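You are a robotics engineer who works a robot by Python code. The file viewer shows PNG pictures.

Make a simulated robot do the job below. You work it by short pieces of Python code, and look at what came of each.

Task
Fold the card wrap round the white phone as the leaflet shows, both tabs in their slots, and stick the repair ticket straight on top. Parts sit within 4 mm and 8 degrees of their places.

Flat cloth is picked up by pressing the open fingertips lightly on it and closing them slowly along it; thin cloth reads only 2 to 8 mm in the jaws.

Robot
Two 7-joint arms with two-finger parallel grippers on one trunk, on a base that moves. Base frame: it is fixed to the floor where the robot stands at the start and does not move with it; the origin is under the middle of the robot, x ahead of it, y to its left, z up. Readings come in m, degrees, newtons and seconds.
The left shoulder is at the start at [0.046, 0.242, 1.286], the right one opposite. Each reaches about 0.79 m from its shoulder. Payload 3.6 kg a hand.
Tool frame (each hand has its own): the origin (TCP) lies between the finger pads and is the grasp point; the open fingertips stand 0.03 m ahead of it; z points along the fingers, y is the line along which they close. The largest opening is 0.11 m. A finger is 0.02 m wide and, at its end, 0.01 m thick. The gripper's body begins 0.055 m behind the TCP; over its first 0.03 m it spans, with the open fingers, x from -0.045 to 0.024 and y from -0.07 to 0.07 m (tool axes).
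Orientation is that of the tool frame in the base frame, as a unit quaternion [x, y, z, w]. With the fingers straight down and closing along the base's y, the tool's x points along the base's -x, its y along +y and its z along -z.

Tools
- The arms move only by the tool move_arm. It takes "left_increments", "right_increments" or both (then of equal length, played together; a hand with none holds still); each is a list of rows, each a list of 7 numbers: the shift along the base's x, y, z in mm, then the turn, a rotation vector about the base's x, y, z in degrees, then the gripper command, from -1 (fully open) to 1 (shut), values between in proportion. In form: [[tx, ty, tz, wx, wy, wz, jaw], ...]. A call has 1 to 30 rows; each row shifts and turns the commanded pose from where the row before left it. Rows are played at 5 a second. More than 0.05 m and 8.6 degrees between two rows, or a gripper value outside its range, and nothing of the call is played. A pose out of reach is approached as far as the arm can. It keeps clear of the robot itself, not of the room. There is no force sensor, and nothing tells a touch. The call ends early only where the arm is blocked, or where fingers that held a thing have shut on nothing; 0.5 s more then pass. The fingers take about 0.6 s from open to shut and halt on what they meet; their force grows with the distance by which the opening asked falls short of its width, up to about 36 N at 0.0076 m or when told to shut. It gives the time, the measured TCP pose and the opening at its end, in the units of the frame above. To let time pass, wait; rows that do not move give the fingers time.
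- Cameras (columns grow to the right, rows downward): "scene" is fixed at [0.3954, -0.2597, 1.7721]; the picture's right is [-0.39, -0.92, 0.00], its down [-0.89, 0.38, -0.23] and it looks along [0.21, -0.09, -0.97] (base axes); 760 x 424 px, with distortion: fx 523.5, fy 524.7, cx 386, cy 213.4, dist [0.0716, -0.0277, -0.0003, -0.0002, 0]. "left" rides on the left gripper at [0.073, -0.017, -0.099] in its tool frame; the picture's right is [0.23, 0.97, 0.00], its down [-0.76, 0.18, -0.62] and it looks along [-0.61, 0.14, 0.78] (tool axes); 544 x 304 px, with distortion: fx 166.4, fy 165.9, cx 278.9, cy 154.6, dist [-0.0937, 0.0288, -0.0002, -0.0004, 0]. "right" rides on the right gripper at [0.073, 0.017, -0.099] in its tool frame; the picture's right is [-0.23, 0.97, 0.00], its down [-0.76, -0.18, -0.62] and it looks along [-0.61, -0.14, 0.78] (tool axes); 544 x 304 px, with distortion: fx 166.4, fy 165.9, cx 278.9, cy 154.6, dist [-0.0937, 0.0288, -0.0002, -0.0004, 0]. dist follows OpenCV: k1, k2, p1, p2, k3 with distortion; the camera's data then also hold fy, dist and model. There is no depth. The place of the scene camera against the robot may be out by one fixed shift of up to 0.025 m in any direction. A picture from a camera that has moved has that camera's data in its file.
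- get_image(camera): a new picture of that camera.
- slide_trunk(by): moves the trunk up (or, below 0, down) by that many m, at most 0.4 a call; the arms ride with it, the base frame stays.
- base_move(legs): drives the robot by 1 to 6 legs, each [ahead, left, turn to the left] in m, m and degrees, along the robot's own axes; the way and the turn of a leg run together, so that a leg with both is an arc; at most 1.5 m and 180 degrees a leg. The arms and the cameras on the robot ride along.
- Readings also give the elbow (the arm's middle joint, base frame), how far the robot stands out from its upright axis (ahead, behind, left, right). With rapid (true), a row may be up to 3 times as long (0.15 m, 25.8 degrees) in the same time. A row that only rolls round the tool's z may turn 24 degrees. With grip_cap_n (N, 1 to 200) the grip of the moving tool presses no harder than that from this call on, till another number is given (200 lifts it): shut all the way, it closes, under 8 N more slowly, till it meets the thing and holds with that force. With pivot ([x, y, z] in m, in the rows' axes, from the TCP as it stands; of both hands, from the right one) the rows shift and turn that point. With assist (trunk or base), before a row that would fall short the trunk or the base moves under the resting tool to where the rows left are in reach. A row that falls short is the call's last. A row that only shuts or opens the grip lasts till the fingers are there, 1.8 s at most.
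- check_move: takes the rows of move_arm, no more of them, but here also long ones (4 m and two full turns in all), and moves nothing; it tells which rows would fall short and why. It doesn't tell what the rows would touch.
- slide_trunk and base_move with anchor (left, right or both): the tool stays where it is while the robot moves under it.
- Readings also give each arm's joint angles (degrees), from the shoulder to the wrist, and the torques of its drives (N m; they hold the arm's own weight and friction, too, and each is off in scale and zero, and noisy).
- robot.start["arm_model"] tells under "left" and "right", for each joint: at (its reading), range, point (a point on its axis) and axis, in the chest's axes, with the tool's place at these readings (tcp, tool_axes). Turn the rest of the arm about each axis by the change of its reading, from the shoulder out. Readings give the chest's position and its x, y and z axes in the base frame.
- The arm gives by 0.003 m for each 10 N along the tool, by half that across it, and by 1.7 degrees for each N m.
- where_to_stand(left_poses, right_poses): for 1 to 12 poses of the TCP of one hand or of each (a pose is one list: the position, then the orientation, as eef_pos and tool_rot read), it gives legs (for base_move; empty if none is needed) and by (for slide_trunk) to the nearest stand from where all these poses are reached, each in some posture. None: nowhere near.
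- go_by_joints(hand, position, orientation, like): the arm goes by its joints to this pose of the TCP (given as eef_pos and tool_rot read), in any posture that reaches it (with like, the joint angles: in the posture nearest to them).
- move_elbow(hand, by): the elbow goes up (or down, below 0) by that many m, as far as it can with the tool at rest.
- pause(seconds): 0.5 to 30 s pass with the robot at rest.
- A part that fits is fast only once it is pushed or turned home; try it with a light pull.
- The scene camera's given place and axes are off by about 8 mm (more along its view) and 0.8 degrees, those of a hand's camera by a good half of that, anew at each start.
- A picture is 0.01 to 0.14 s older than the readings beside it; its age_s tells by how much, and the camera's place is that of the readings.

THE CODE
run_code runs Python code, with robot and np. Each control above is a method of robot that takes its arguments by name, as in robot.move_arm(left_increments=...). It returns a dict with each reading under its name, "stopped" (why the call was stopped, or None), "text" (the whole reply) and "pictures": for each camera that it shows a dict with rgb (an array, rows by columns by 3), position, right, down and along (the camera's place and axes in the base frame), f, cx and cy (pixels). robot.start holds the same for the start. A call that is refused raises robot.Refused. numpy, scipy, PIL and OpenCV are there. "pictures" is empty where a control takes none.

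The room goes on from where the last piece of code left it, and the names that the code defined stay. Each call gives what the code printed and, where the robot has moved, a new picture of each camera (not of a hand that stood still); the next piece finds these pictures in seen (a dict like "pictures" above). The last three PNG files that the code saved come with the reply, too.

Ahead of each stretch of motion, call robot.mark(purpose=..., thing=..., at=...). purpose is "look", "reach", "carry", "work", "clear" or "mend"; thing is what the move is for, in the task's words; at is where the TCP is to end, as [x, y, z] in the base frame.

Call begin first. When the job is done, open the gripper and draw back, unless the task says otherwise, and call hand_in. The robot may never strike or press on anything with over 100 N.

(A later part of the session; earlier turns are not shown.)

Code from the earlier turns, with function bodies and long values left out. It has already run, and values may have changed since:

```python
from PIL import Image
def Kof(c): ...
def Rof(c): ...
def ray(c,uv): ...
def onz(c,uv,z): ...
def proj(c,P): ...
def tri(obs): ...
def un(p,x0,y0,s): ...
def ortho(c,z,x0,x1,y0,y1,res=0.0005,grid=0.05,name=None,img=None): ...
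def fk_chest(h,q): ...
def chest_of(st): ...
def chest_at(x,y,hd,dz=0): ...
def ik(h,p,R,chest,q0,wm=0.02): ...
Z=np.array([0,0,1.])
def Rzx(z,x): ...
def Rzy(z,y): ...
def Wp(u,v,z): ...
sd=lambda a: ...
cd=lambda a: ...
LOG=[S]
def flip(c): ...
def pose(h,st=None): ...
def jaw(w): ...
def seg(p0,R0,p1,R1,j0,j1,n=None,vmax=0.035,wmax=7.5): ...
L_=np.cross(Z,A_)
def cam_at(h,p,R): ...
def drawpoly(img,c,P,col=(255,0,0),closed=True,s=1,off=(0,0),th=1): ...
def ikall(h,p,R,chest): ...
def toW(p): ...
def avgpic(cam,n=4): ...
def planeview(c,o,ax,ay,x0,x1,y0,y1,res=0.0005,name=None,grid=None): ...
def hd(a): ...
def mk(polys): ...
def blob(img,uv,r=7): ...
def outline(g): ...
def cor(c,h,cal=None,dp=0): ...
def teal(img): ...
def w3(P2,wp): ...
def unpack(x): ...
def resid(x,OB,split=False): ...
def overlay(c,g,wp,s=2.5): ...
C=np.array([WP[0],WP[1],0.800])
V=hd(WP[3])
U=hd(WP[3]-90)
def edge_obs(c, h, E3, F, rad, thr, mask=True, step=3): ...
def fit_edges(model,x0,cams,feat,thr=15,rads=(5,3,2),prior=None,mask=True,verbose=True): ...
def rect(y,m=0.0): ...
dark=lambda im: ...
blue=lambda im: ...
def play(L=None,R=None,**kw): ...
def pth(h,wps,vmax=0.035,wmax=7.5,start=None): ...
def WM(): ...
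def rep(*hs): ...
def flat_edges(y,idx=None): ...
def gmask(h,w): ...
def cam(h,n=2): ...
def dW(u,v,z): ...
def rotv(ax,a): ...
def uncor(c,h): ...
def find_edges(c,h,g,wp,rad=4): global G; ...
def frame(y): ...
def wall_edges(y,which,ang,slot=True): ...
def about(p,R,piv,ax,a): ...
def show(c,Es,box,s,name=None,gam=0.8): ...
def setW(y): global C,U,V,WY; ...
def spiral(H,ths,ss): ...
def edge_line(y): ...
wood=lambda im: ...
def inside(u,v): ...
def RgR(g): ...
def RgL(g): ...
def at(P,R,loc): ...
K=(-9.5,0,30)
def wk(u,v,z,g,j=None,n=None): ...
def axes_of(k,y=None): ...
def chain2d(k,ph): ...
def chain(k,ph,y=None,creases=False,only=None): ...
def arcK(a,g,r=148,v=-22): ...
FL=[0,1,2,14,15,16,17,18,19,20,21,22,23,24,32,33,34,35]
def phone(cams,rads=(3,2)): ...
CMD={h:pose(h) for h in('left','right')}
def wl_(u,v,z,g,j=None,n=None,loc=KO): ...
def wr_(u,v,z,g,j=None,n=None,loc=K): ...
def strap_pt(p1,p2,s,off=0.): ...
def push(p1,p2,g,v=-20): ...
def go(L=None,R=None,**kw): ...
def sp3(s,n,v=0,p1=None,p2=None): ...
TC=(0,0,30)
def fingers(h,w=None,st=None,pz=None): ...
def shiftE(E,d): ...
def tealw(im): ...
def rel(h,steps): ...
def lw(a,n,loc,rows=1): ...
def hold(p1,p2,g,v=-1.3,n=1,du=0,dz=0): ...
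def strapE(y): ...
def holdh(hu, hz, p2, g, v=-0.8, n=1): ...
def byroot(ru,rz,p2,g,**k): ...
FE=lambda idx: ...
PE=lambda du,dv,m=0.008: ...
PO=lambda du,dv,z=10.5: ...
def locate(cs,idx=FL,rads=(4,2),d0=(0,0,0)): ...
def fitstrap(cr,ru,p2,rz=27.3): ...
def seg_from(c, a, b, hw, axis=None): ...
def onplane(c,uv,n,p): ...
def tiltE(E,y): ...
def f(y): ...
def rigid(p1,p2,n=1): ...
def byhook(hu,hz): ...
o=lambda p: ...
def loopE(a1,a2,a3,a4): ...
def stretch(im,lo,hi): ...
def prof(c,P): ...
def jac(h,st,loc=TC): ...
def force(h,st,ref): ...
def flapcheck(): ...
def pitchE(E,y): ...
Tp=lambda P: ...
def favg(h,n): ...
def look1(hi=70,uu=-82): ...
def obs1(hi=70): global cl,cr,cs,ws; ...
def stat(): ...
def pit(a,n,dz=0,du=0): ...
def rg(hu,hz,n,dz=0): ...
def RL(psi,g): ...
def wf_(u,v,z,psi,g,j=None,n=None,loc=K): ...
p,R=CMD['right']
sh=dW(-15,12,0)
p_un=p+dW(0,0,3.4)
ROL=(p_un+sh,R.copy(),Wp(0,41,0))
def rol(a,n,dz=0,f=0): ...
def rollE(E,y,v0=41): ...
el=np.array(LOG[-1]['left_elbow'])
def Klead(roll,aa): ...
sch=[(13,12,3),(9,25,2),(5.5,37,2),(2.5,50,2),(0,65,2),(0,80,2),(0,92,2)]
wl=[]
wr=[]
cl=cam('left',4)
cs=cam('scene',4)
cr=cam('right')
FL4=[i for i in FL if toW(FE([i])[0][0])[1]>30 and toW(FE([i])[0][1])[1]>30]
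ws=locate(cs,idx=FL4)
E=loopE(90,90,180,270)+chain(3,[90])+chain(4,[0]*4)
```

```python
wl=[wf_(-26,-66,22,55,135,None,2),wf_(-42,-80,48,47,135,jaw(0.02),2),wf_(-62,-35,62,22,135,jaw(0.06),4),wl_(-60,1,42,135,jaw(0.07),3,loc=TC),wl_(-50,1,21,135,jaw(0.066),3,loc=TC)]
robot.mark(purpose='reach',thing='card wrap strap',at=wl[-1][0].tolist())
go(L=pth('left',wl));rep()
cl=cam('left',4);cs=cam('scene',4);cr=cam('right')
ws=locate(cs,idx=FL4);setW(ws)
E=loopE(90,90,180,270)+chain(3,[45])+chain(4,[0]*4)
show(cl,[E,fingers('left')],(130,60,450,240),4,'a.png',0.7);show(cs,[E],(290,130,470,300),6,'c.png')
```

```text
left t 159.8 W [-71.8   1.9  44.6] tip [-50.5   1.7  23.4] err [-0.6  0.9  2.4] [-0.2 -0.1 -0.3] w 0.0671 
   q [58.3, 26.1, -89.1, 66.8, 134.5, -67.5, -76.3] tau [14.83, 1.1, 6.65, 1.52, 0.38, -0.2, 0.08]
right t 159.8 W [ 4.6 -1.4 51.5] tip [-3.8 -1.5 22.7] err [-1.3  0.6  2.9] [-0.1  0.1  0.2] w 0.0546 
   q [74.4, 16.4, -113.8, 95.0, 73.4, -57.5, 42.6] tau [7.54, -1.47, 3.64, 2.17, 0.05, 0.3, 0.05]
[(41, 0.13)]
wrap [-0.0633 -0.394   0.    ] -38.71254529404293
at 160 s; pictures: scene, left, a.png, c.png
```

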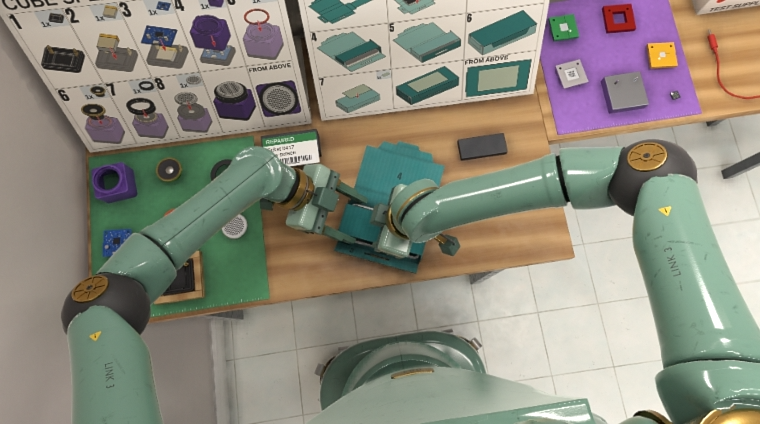

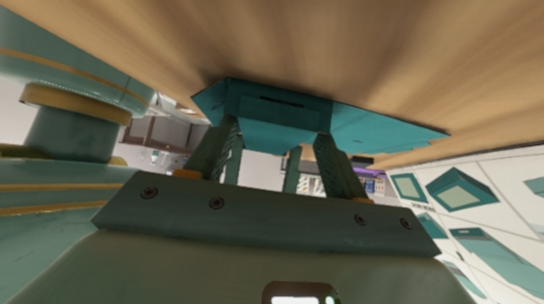

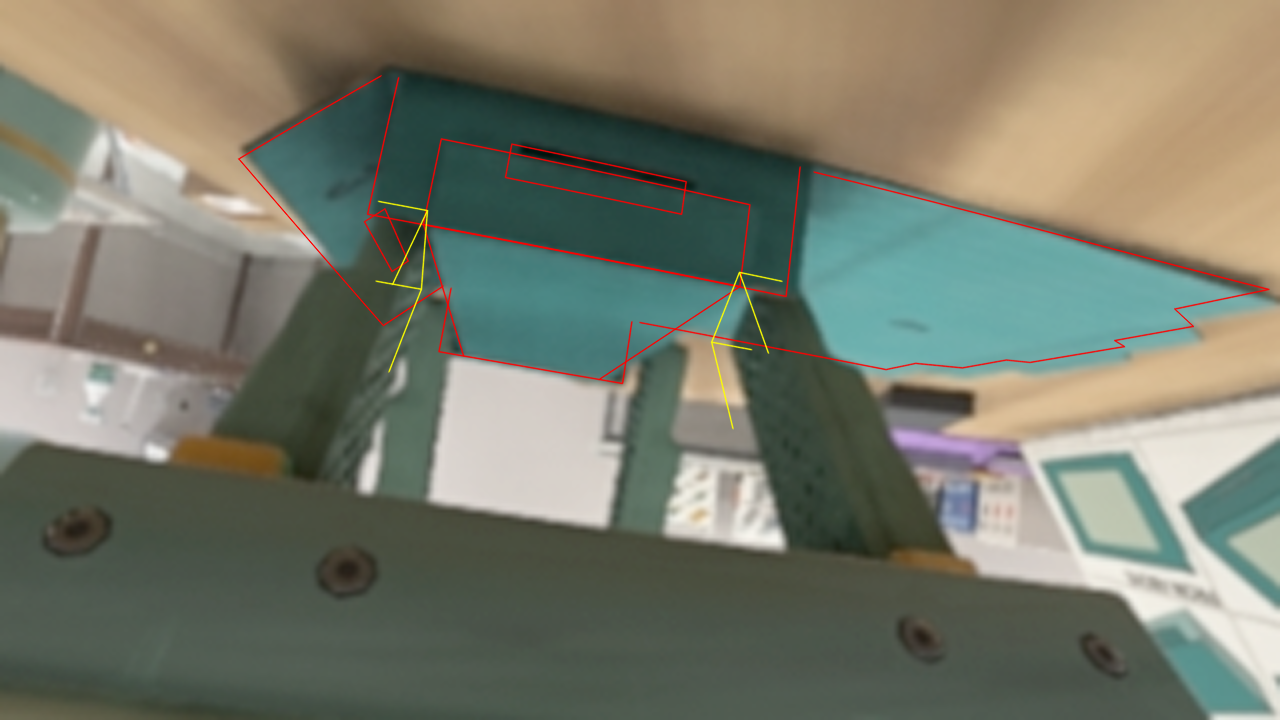

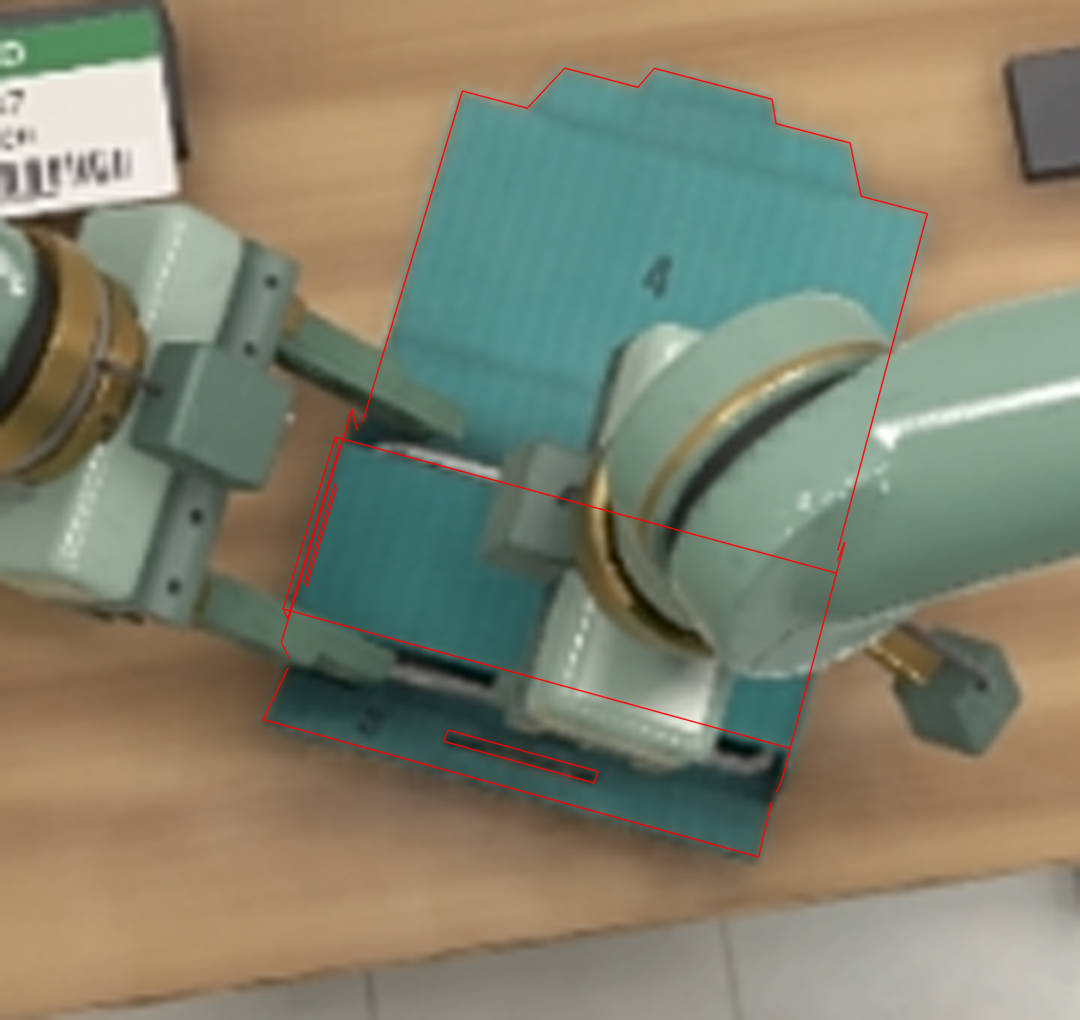

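```python
sy=np.sign(RgR(40)[:,1]@V);syl=np.sign(RgL(115)[:,1]@V);print(sy,syl)
def RR(g,r): return rotv(U,r)@RgR(g)
def wo_(v,z,o,r,w,n,g=40):
    R=RR(g,r);Kp=Wp(77.8,v,z)+R[:,2]*(o/cd(g))/1000
    return (at(Kp,R,(-9.5,sy*w/2,30)),R,jaw(w/1000),n)
p,R=CMD['right']
tg=wo_(137,35,20,-25,70,3);pre=(tg[0]+dW(32,0,0),tg[1],tg[2],4)
mid=(at(Wp(70,60,62),RR(55,-14),TC),RR(55,-14),jaw(0.07),5)
wr=[(p+dW(0,0,2),None,jaw(0.064),3),(p+dW(10,0,24),None,jaw(0.068),2),mid,pre]
print(toW(tg[0]),toW(tg[0]+tg[1]@np.array([9.5,sy*45,30])/1000),toW(tg[0]+tg[1]@np.array([9.5,-sy*35,30])/1000),toW(tg[0]+tg[1]@np.array([24,sy*70,-55])/1000),toW(tg[0]+tg[1]@np.array([73,17,-99])/1000),toW(np.array([0.645,-0.552,0.815])))
robot.mark(purpose='reach',thing='card wrap lid',at=tg[0].tolist())
go(R=pth('right',wr),grip_cap_n=200);rep()
cl=favg('left',8);cs=cam('scene',6);cr=cam('right',3)
ws=locate(cs,idx=FL4);setW(ws);look1(90,-80)
E=loopE(90,90,180,270)+chain(3,[44])+chain(4,[0]*4)
show(cr,[E,fingers('right')],(100,40,480,260),3,'c.png',0.7)
```

```text
-1.0 1.0
[ 86.8878 103.2609  45.4633] [ 70.013  132.8196   2.373 ] [70.013  60.3149 36.1825] [144.4472 173.8735  31.2585] [209.6497  91.114   59.6397] [137.691  209.4302  15.    ]
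left t 163.5 W [-72.1   2.6  44.4] tip [-50.9   2.4  23.2] err [-1.   1.2  2.2] [-0.2  0.  -0.4] w 0.0671 
   q [59.4, 26.2, -90.9, 67.0, 135.6, -66.4, -76.9] tau [13.94, -0.03, 6.71, 0.82, 0.43, -0.3, 0.04]
right t 163.5 W [119.8 103.3  47.8] tip [96.9 95.2 30.3] err [0.9 0.1 2.3] [ 0.  -0.2  0.1] w 0.0708 
   q [48.9, 44.6, -83.1, 78.9, 141.6, -44.1, -51.7] tau [8.38, 5.29, 4.29, 2.96, 0.18, 0.32, 0.1]
[(53, 0.13)]
wrap [ 0.2006 -0.3866  0.    ] -38.59486430743826
[-96. -95. -94. -93. -92. -91. -90. -89. -88. -87. -86. -85. -84. -83. -82. -81. -80. -79. -78. -77. -76. -75.]
[[111. 110. 108. 106. 104. 101.  98.  95.  91.  87.  82.  77.  71.  64.  57.  51.  46.  43.  41.  41.  41.  40.]
 [ 86.  85.  84.  82.  80.  78.  76.  73.  70.  67.  65.  65.  66.  68.  71.  76.  80.  84.  87.  90.  92.  92.]
 [ 60.  59.  58.  57.  55.  54.  52.  50.  48.  46.  45.  46.  50.  54.  61.  68.  74.  80.  84.  86.  88.  89.]]
at 163 s; pictures: scene, right, a.png, b.png, c.png
```

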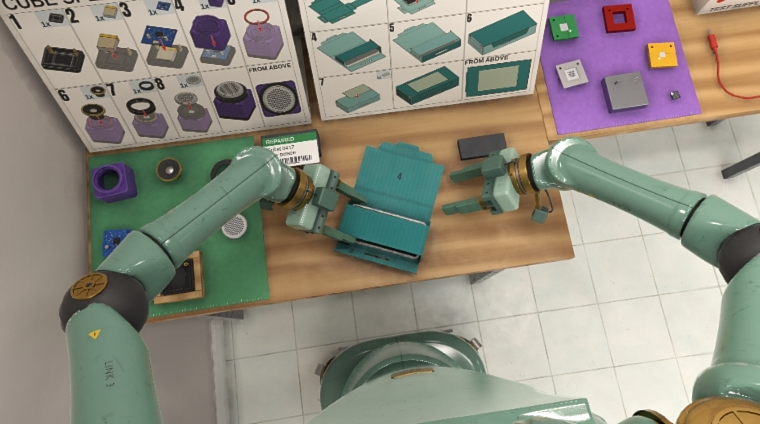

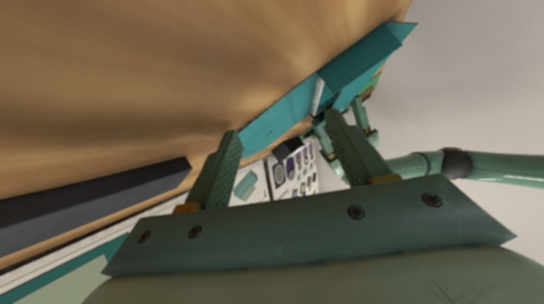

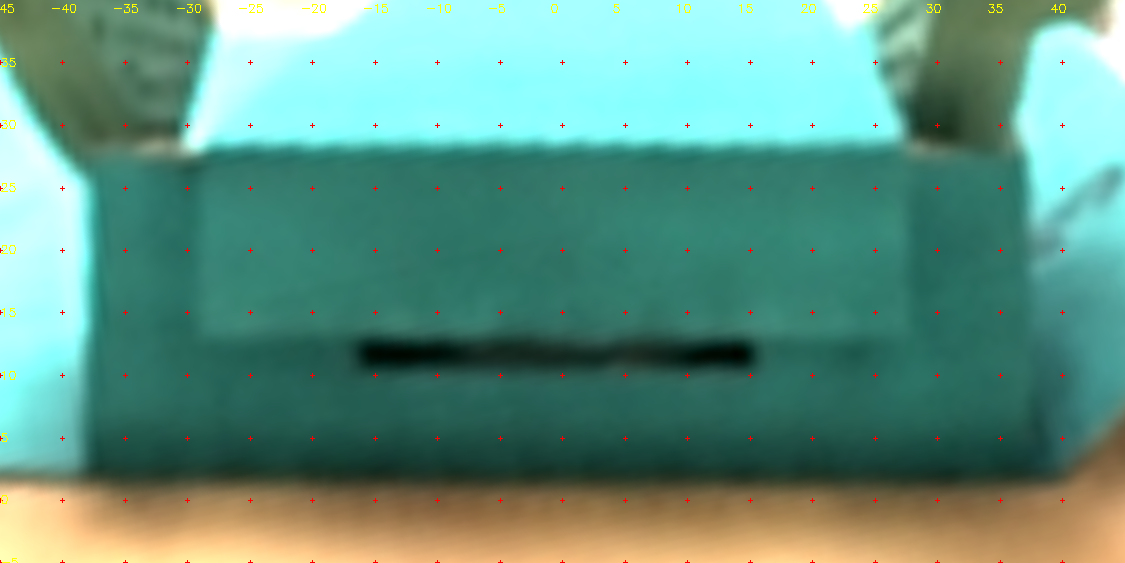

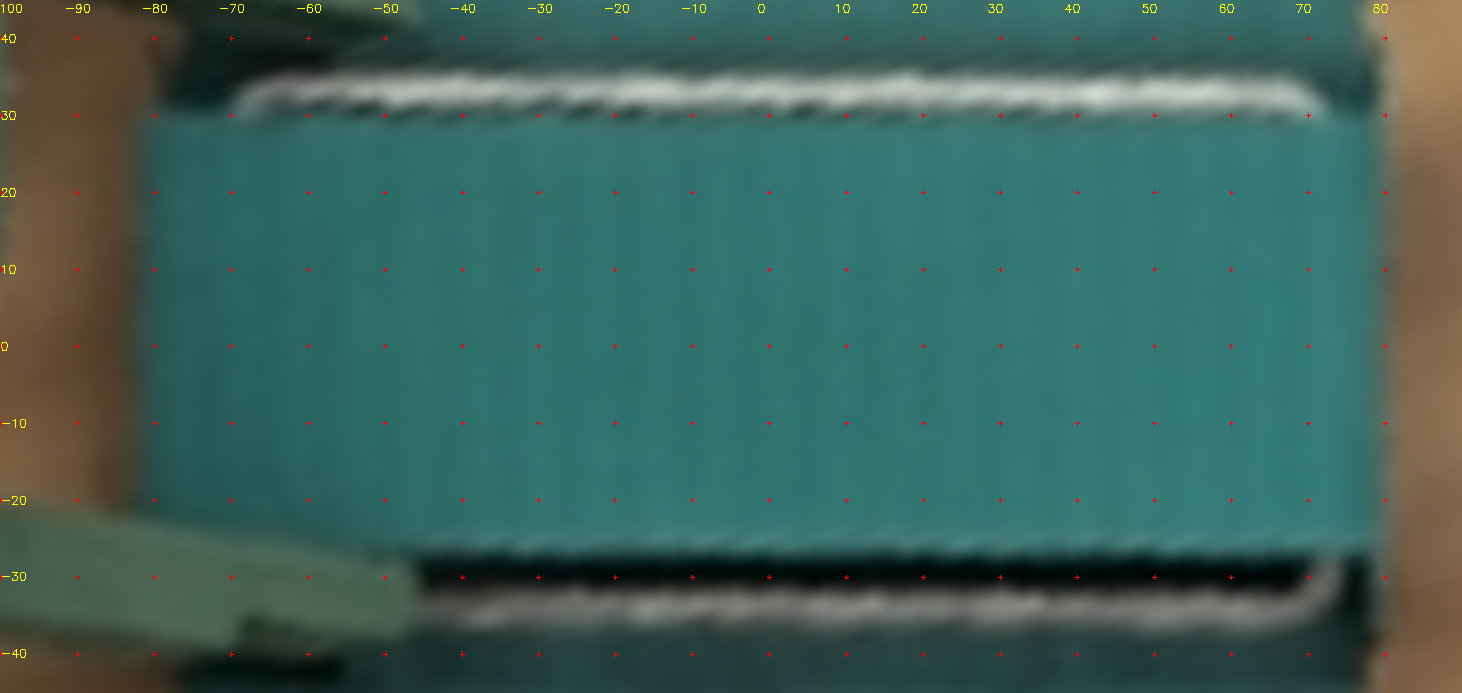

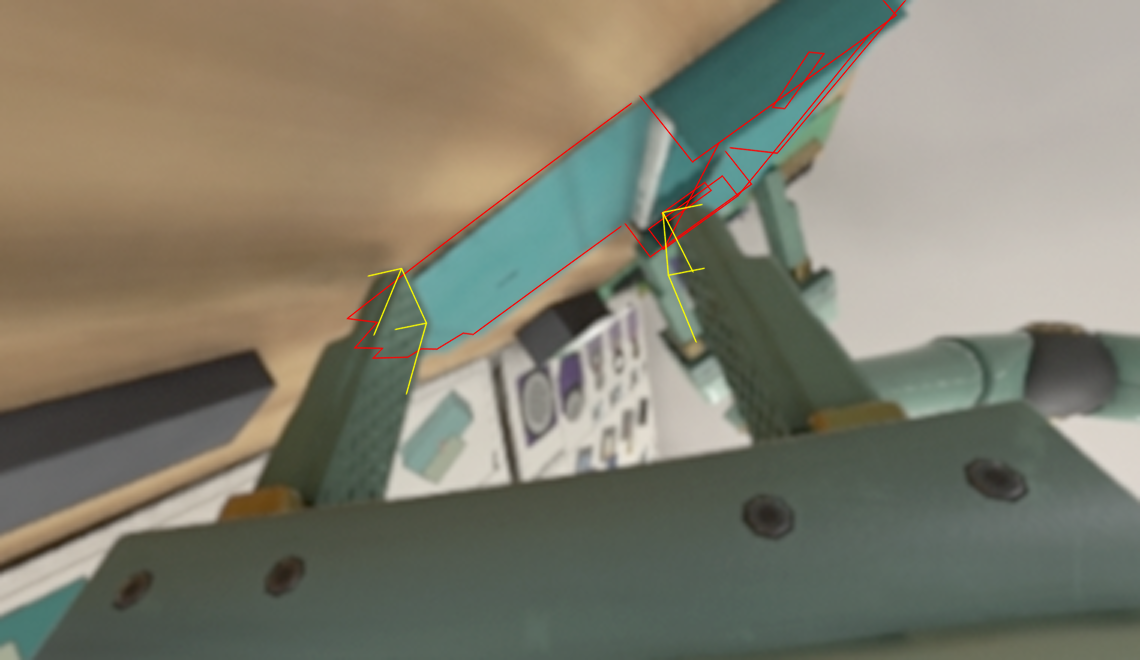

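```python
robot.mark(purpose='work',thing='card wrap',at=CMD['left'][0].tolist())
go(L=rel('left',[(0,-2,0,2,jaw(0.056)),(0,0,0,1,jaw(0.045))]),grip_cap_n=25)
print(LOG[-1]['left_grip_width'],LOG[-1]['t'])
if LOG[-1]['left_grip_width']>0.0565: play(L=rel('left',[(0,0,0,2)]));print(LOG[-1]['left_grip_width'])
LROL=(CMD['left'][0].copy(),CMD['left'][1].copy(),Wp(0,-41,0))
def lrol(a,n,dz=0):
    p,R=about(LROL[0],LROL[1],LROL[2],U,a);return (p+dW(0,0,dz),R,None,n)
go(L=pth('left',[lrol(13,5)]));rep();REFT=LOG[-1]
cl=cam('left',3);cs=cam('scene',4);cr=cam('right',3)
E=rollE(loopE(90,90,180,270)+chain(3,[44])+chain(4,[0]*4),[0,0,0,13],-41)
show(cr,[E,fingers('right')],(100,20,480,260),3,'c.png',0.7);show(cl,[E,fingers('left')],(130,60,480,240),4,'a.png',0.7)
```

```text
0.0552 165.2
left t 166.6 W [-71.4  -9.3  53.1] tip [-50.1  -4.6  32.5] err [-0.   1.3  2.8] [-0.3 -0.2  0.2] w 0.0552 
   q [55.0, 34.0, -87.3, 80.0, 125.3, -53.0, -84.7] tau [14.03, 1.94, 6.49, 2.33, 0.39, -0.11, 0.04]
right t 166.6 W [120.1 103.3  47.8] tip [97.2 95.2 30.2] err [ 1.2 -0.1  2.3] [ 0.1 -0.2  0.1] w 0.0708 
   q [48.9, 44.6, -83.1, 79.0, 141.5, -44.0, -51.6] tau [8.6, 5.1, 4.61, 2.67, 0.21, 0.25, 0.03]
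at 167 s; pictures: scene, left, c.png, a.png
```

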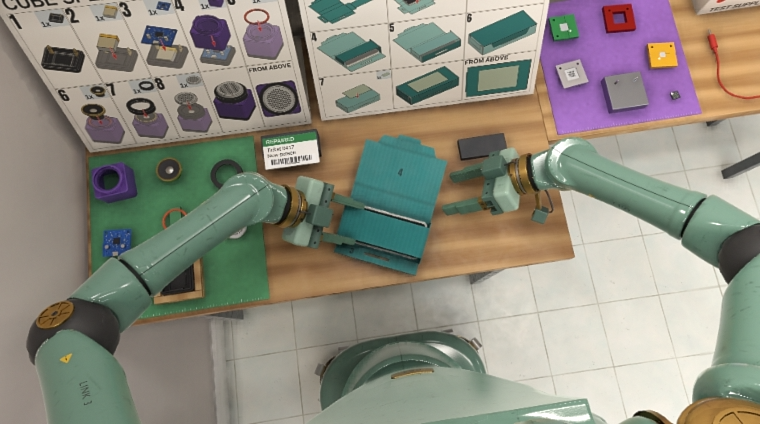

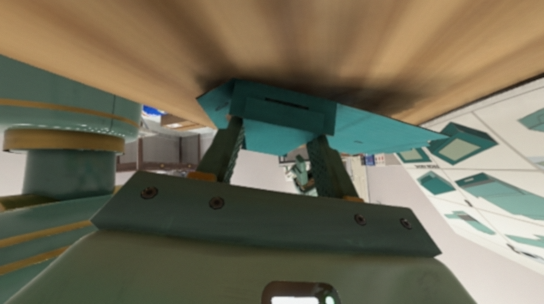

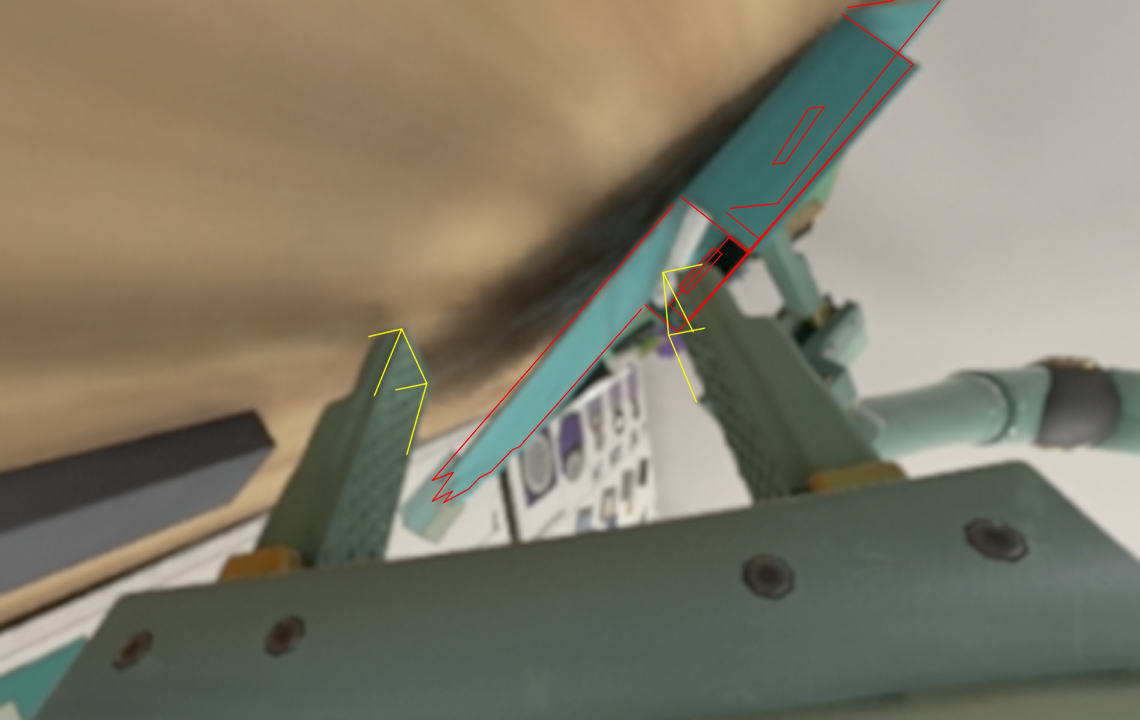

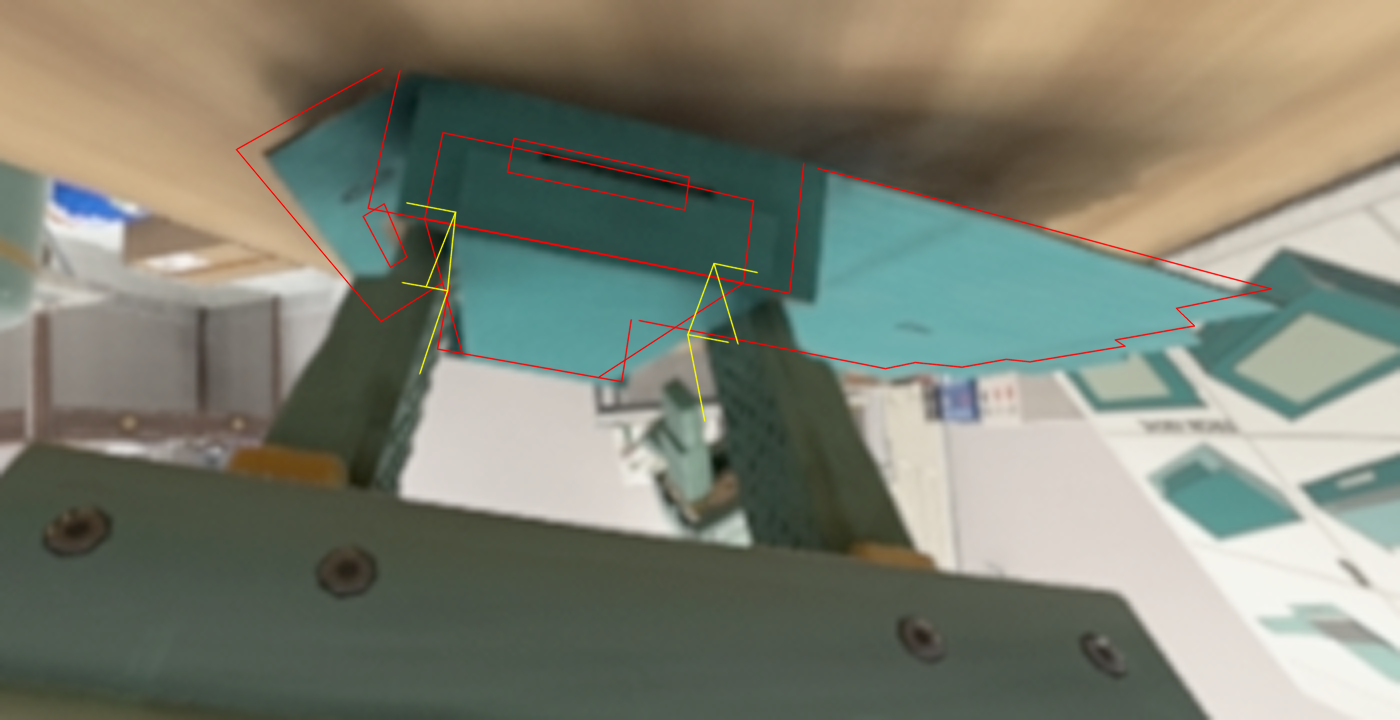

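```python
def lidpt(roll,a4,al,d,off=0.75):
    h=np.array([-41+82*cd(roll),82*sd(roll)+0.75])
    return h+30*np.array([cd(a4),sd(a4)])+d*np.array([cd(al),sd(al)])+off*np.array([sd(al),-cd(al)])
wr=[wo_(137,36,20,-25,70,3)];wl=[lrol(13,3)]
for roll,a4,al,d,r,w,o in [(7,25,33,70,-22,62,20),(2,34,52,70,-17,48,20),(0,47,71,72,-10,34,22)]:
    k=lidpt(roll,a4,al,d);wr.append(wo_(k[0],k[1]-1.5,o,r,w,3));wl.append(lrol(roll,3,-0.5 if roll else -1.2))
def wp_(u,v,z,w,n,g=40,r=0):   # outer pad's tip centre at (u,v,z)
    R=RR(g,r);return (at(Wp(u,v,z),R,(0,sy*w/2,30)),R,jaw(w/1000),n)
wr+=[wp_(51,63,93,26,3,r=-4),wp_(36,56,114.5,20,3)]
robot.mark(purpose='work',thing='card wrap lid',at=wr[-1][0].tolist())
go(L=pth('left',wl),R=pth('right',wr));rep();stat()
cl=cam('left',3);cs=cam('scene',4);cr=cam('right',3)
E=loopE(90,90,180,270)+chain(3,[44])+chain(4,[62,90,90,90])
show(cr,[E,fingers('right')],(100,0,480,240),3,'c.png',0.7);show(cl,[E,fingers('left')],(130,60,480,240),4,'a.png',0.7);show(cs,[E],(290,130,470,300),6,'b.png')
```

```text
left t 170.7 W [-71.4   1.4  44.5] tip [-50.2   1.1  23.3] err [-0.1  1.5  3.5] [-0.2  0.  -0.4] w 0.0552 
   q [58.6, 26.5, -89.7, 67.5, 134.6, -66.9, -76.4] tau [13.47, 1.75, 5.25, 0.62, 0.0, -0.11, 0.07]
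right t 170.7 W [ 57.9  44.5 135.2] tip [ 35.   44.5 115.8] err [-1.1 -1.5  1.4] [ 0.2 -0.3  0.2] w 0.0217 
   q [62.3, 47.5, -96.3, 113.2, 52.1, -27.2, 21.9] tau [7.51, 2.77, 5.0, 3.58, -0.25, 0.86, 0.05]
170.7 K [-43.5   1.1  30. ] errL [-0.1  1.5  3.5] FL [-0.4  1.1 -4.3] R [ 57.9  44.5 135.2] FR [-7.1 -0.7 -2.2]
at 171 s; pictures: scene, right, left, c.png, a.png, b.png
```

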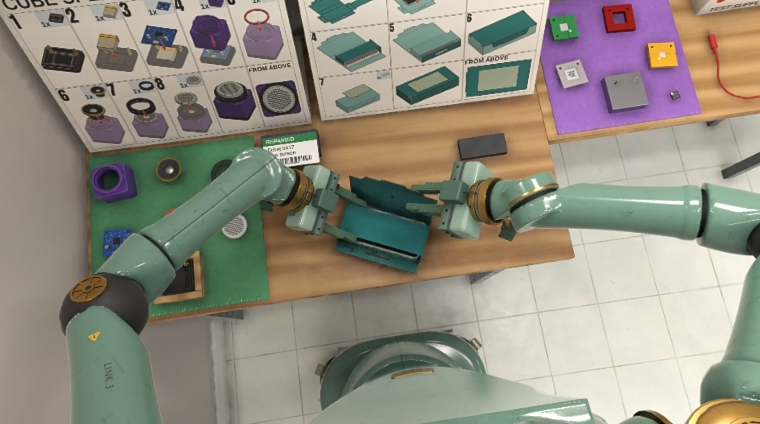

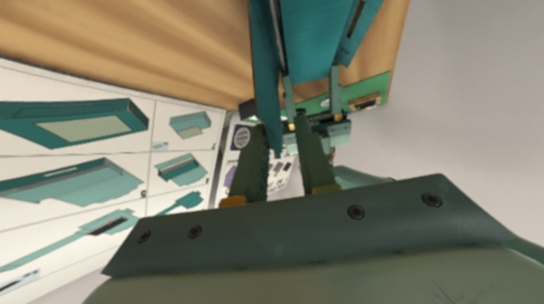

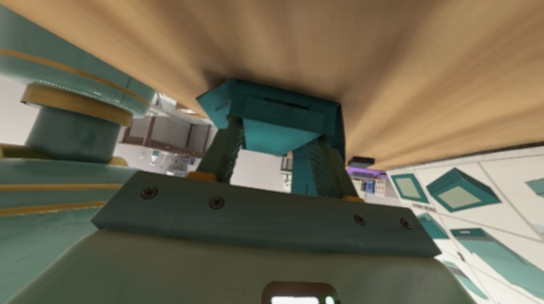

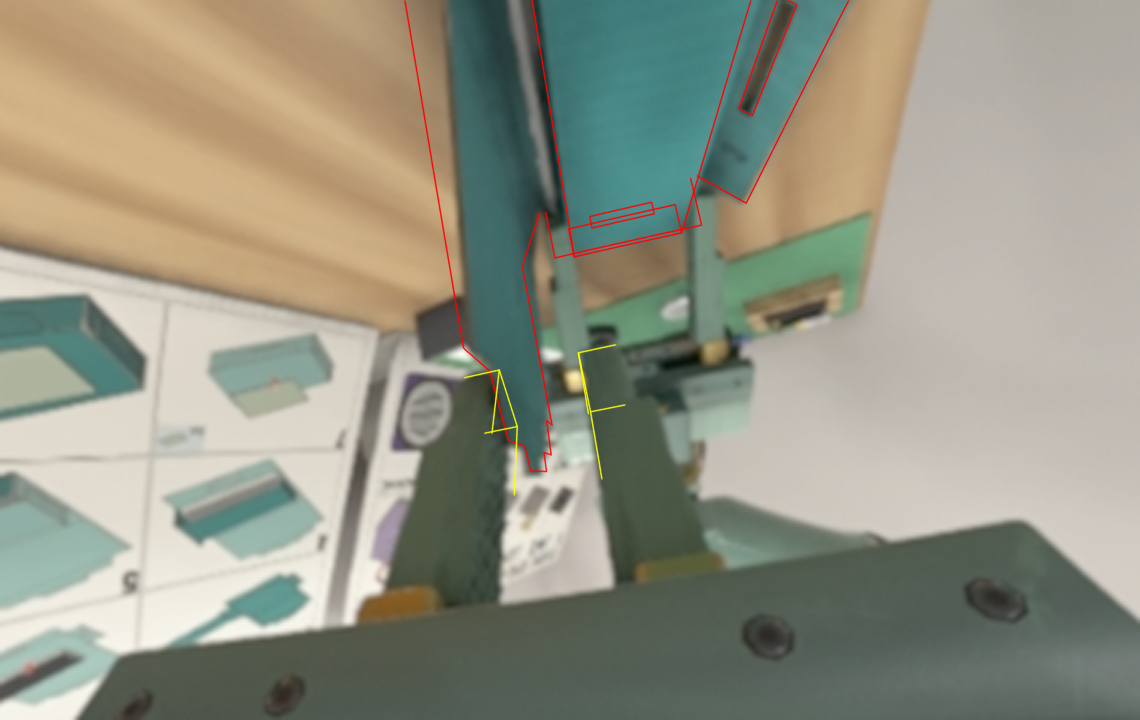

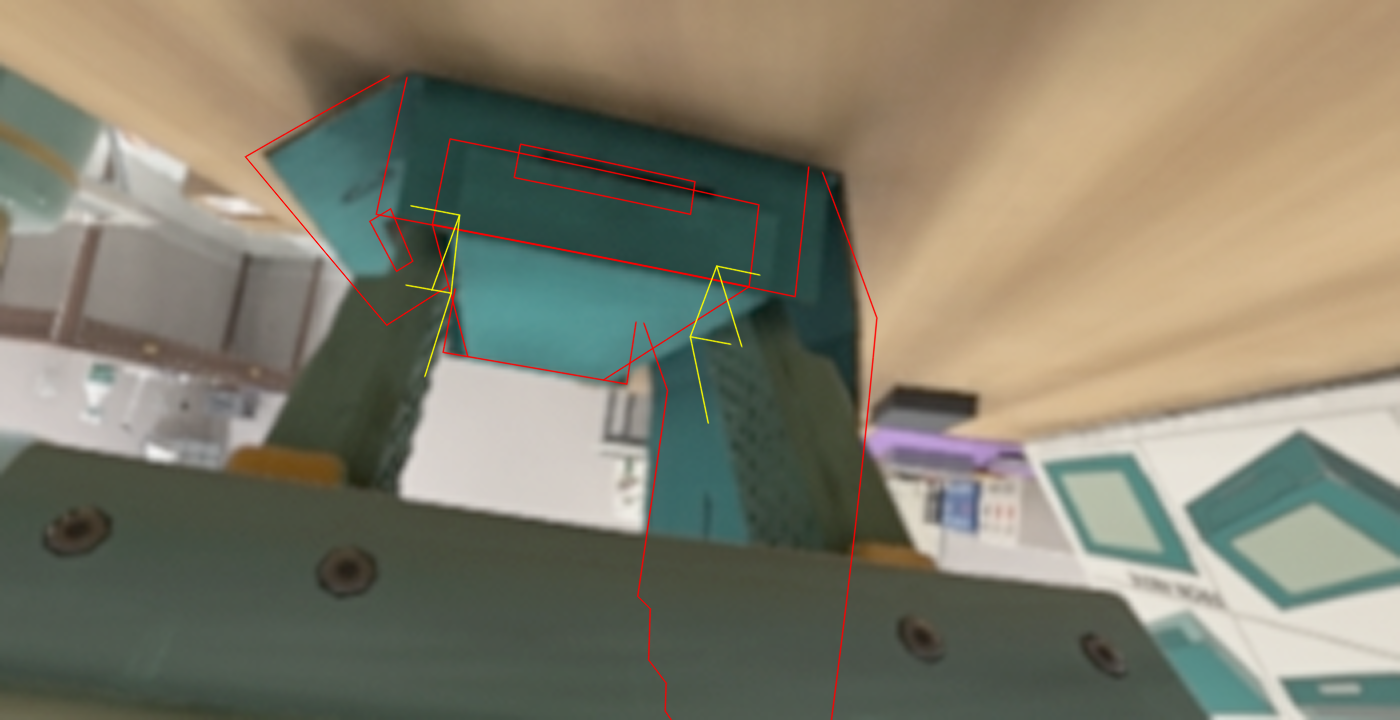

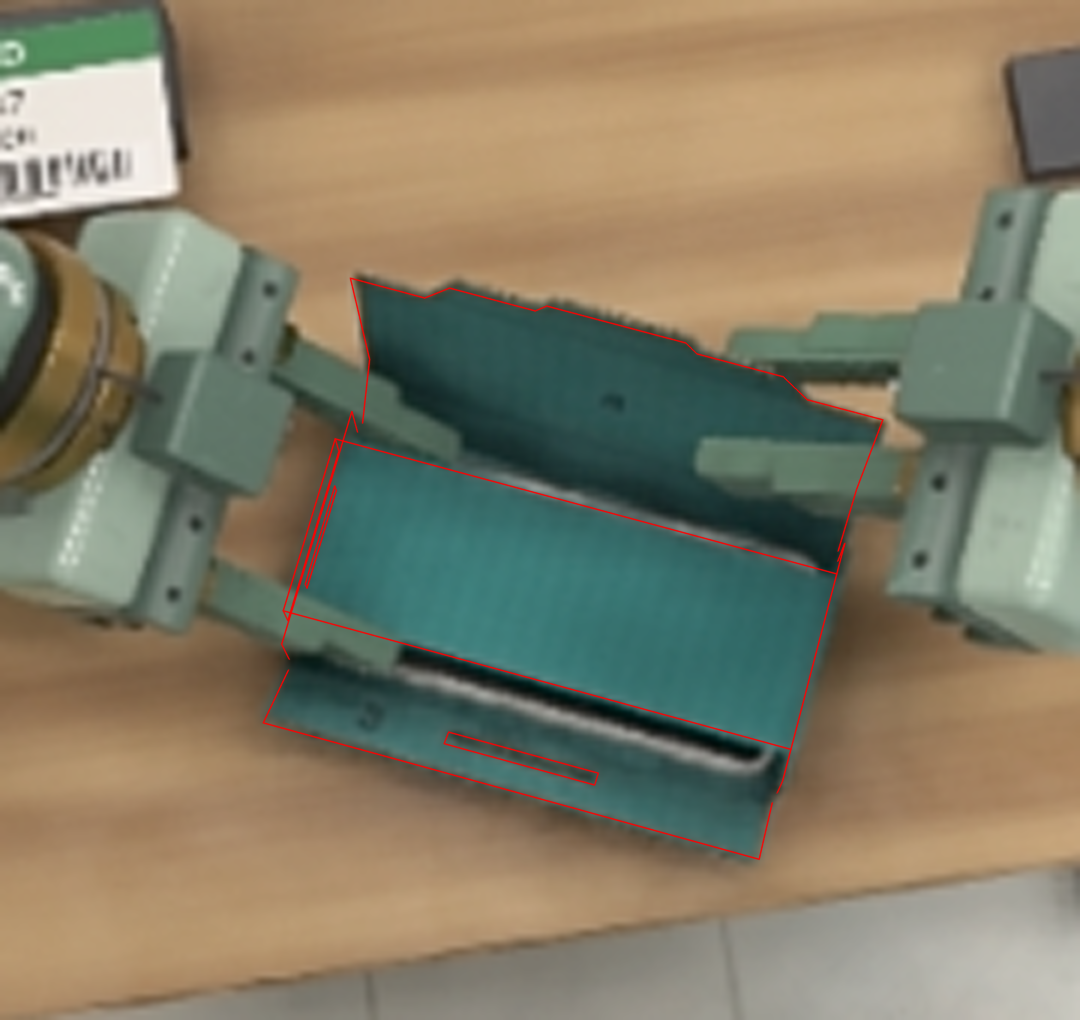

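```python
tg=wr_(36,56.5,114.8,40,1,4,loc=TC)
robot.mark(purpose='reach',thing='card wrap lid',at=tg[0].tolist())
go(R=pth('right',[tg,(None,None,1,1)]));print(LOG[-1]['right_grip_width'])
wl=[wl_(-50,-1,22,135,jaw(0.062),2,loc=TC),wl_(-58,-3,50,135,None,2,loc=TC),wl_(-56,5,105,132,jaw(0.03),3,loc=TC),wl_(-32,38,146,122,1,3),wl_(-12,66,147,115,1,2),wl_(-8,73,133.5,115,1,2)]
robot.mark(purpose='reach',thing='card wrap tab',at=wl[-1][0].tolist())
go(L=pth('left',wl),R=rel('right',[(0,1.5,-1.5,2)]),grip_cap_n=200);rep();REFT=LOG[-1]
cl=cam('left',4);cs=cam('scene',4);cr=cam('right',4)
E=loopE(90,90,180,270)+chain(3,[44])+chain(4,[58,90,90,90],creases=True)
show(cr,[E,fingers('right'),fingers('left')],(200,80,360,200),7,'c.png',0.7);show(cl,[E,fingers('left'),fingers('right')],(200,70,360,200),7,'a.png',0.7);show(cs,[E],(290,130,470,300),6,'b.png')
```

```text
0.0005
left t 175.3 W [-12.9  73.8 166.6] tip [ -0.2  73.7 139.4] err [-0.9  0.8  1.9] [-0.2 -0.1  0.1] w 0.0001 
   q [82.7, 14.3, -100.6, 76.2, 124.0, -70.4, -39.9] tau [16.66, 0.14, 7.43, -0.31, 0.1, -0.08, 0.12]
right t 175.3 W [ 58.8  57.2 133.5] tip [ 36.   57.1 114.1] err [-0.1 -0.8  0.9] [-0.1 -0.3  0.3] w 0.0005 
   q [64.6, 47.3, -98.3, 111.1, 55.3, -24.7, 18.8] tau [7.73, 2.31, 4.45, 2.44, -0.29, 0.64, -0.07]
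at 175 s; pictures: scene, right, left, c.png, a.png, b.png
```

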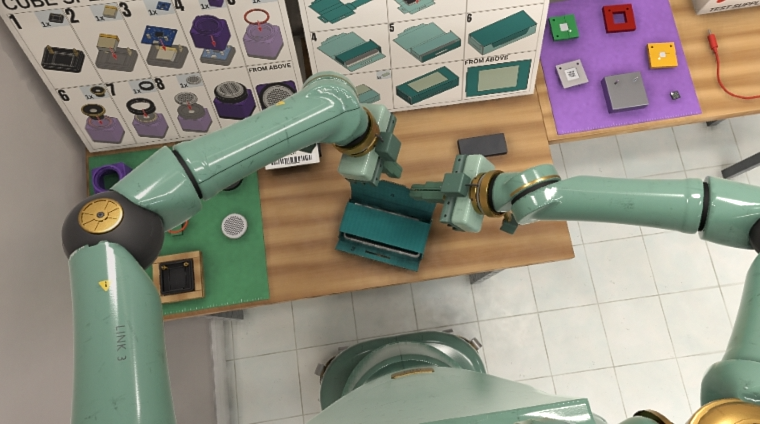

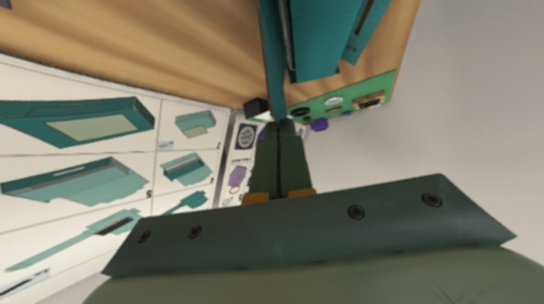

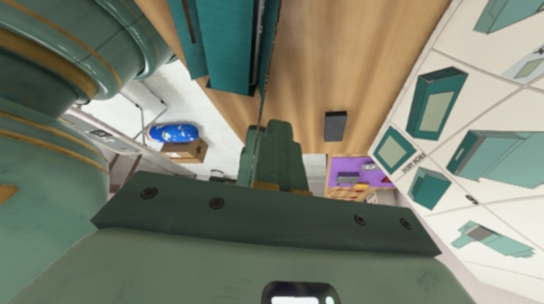

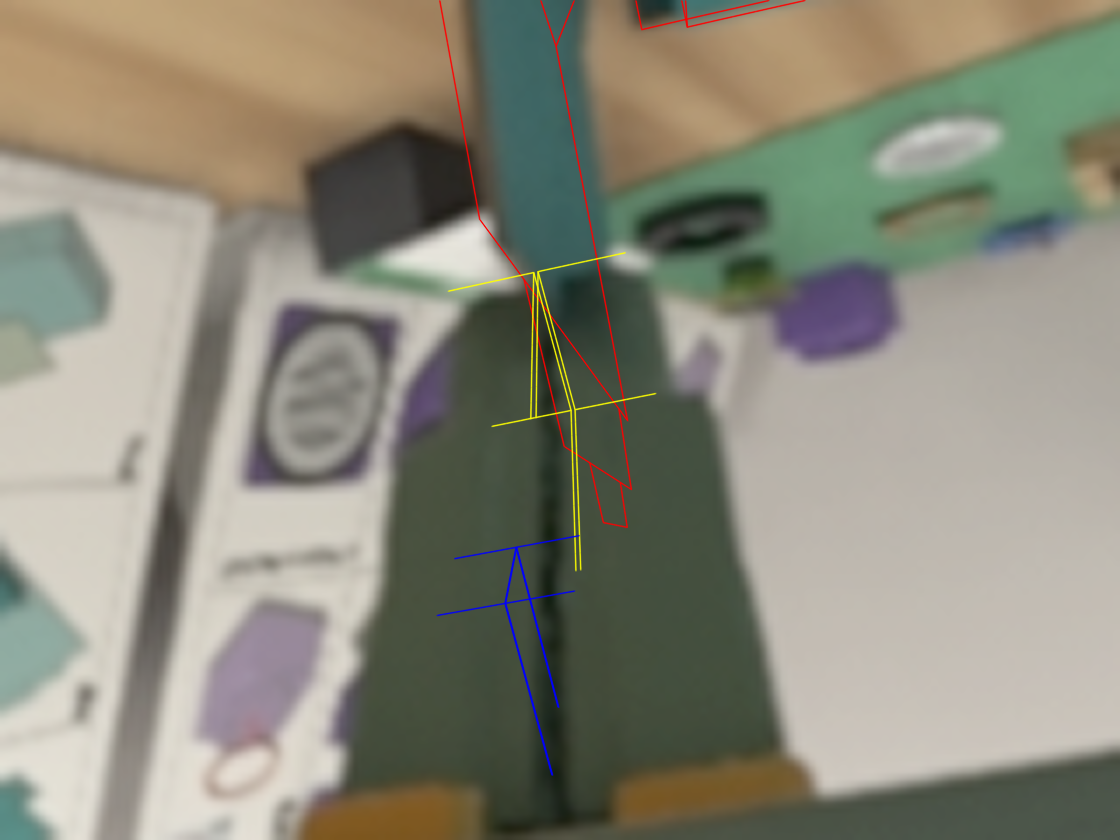

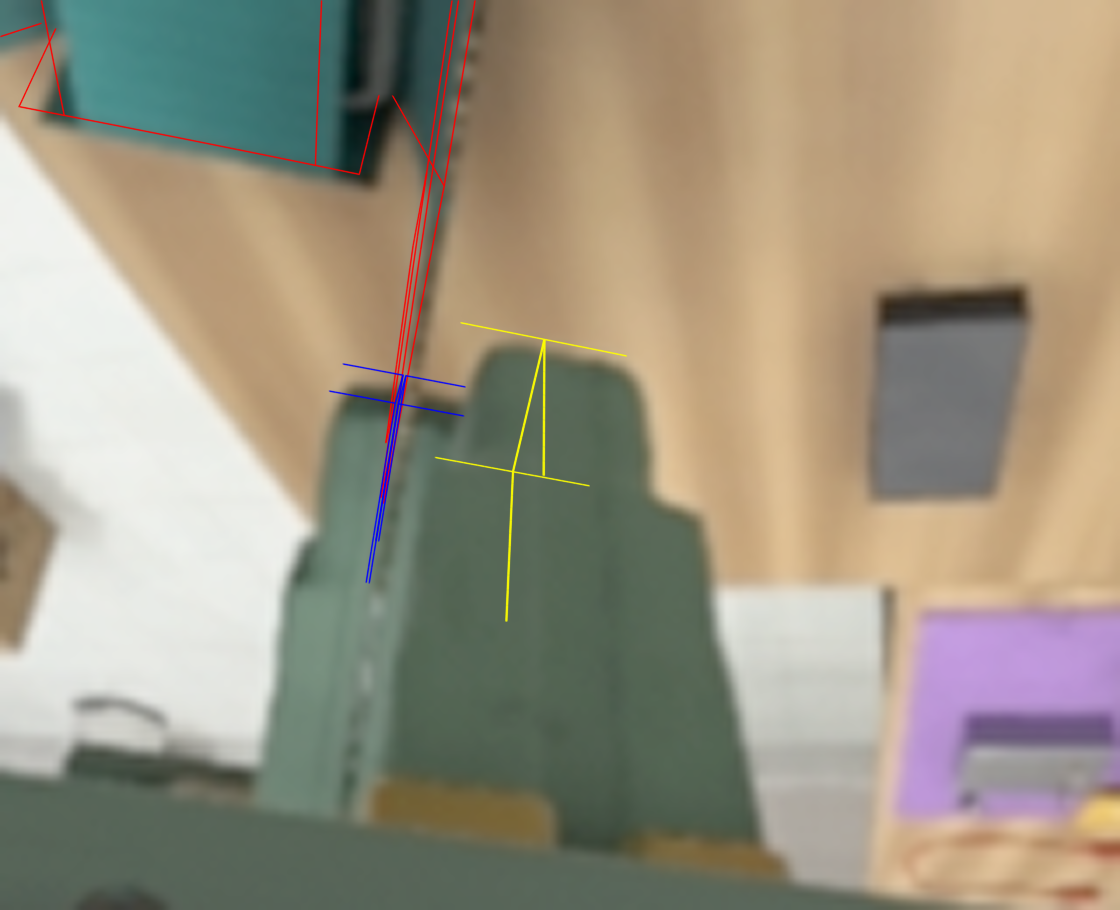

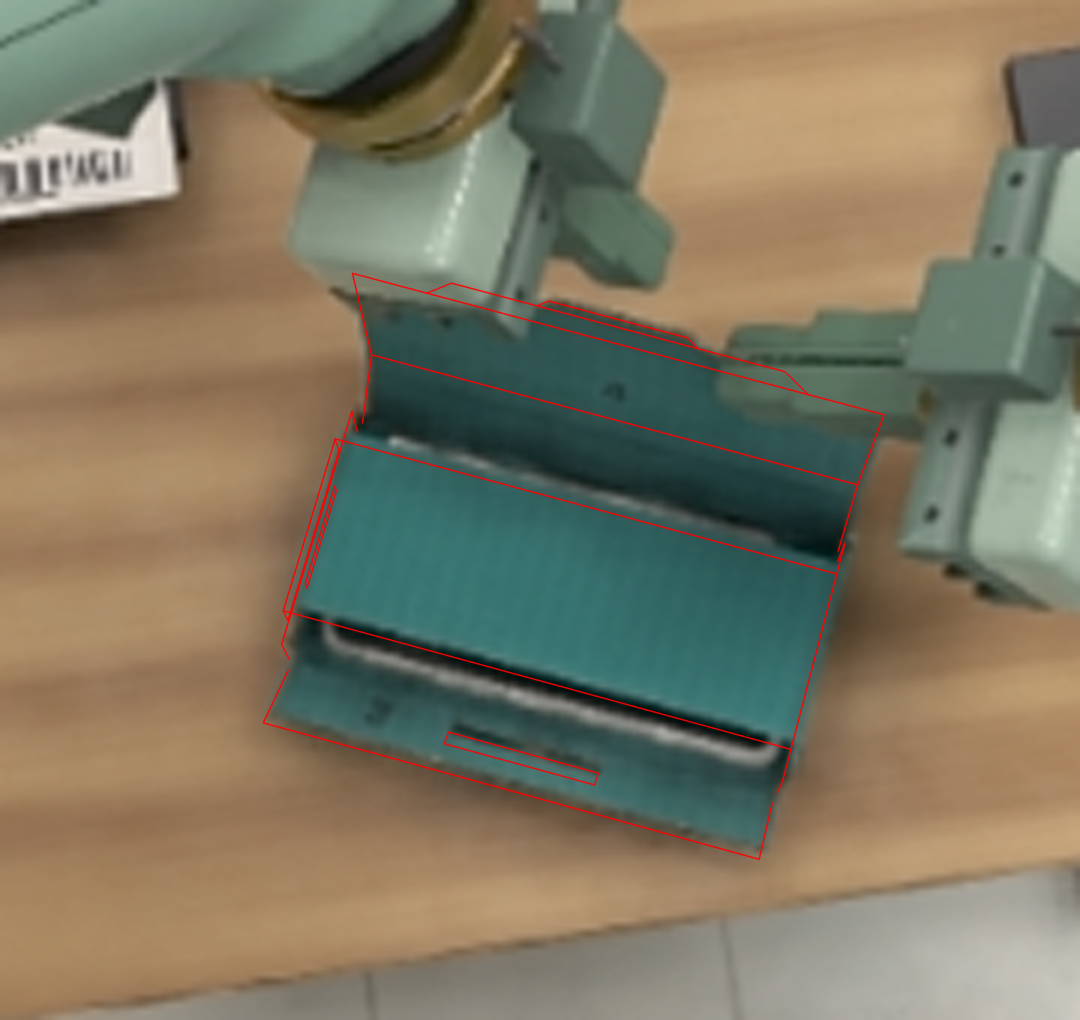

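```python
wl=[wl_(-7,67,132.5,115,1,1),wl_(-7,61,129.5,115,1,2),wl_(-7,43,128.7,115,1,3),wl_(-7,43.6,123.5,115,1,2),wl_(-7,45.3,118.5,115,1,2),wl_(-7,51,118.5,115,1,2)]
robot.mark(purpose='work',thing='card wrap tab',at=wl[-1][0].tolist())
go(L=pth('left',wl));rep();stat()
cl=cam('left',4);cs=cam('scene',4)
show(cl,[],(220,80,360,190),8,'a.png',0.7);show(cs,[E],(290,130,470,300),6,'b.png')
```

```text
left t 178.1 W [-12.2  50.2 151.5] tip [  0.6  49.9 124.3] err [-1.1 -0.8  1.8] [-0.5 -0.1 -0.3] w 0.0001 
   q [82.4, 17.0, -103.1, 82.2, 120.8, -66.5, -38.1] tau [16.8, -0.79, 8.64, -1.73, -0.32, 0.35, -0.01]
right t 178.1 W [ 58.5  60.3 133.5] tip [ 35.7  60.3 114. ] err [-0.5  2.3  0.9] [ 0.  -0.5 -0.2] w 0.0005 
   q [64.4, 47.4, -97.9, 111.0, 54.9, -25.1, 19.3] tau [7.28, 0.4, 4.76, 5.0, -0.11, 1.16, -0.08]
178.1 K [  9.2  49.9 128.4] errL [-1.1 -0.8  1.8] FL [ 0.7  4.6 -1.2] R [ 58.5  60.3 133.5] FR [ 0.2 -3.9  3.1]
at 178 s; pictures: scene, left, a.png, b.png
```

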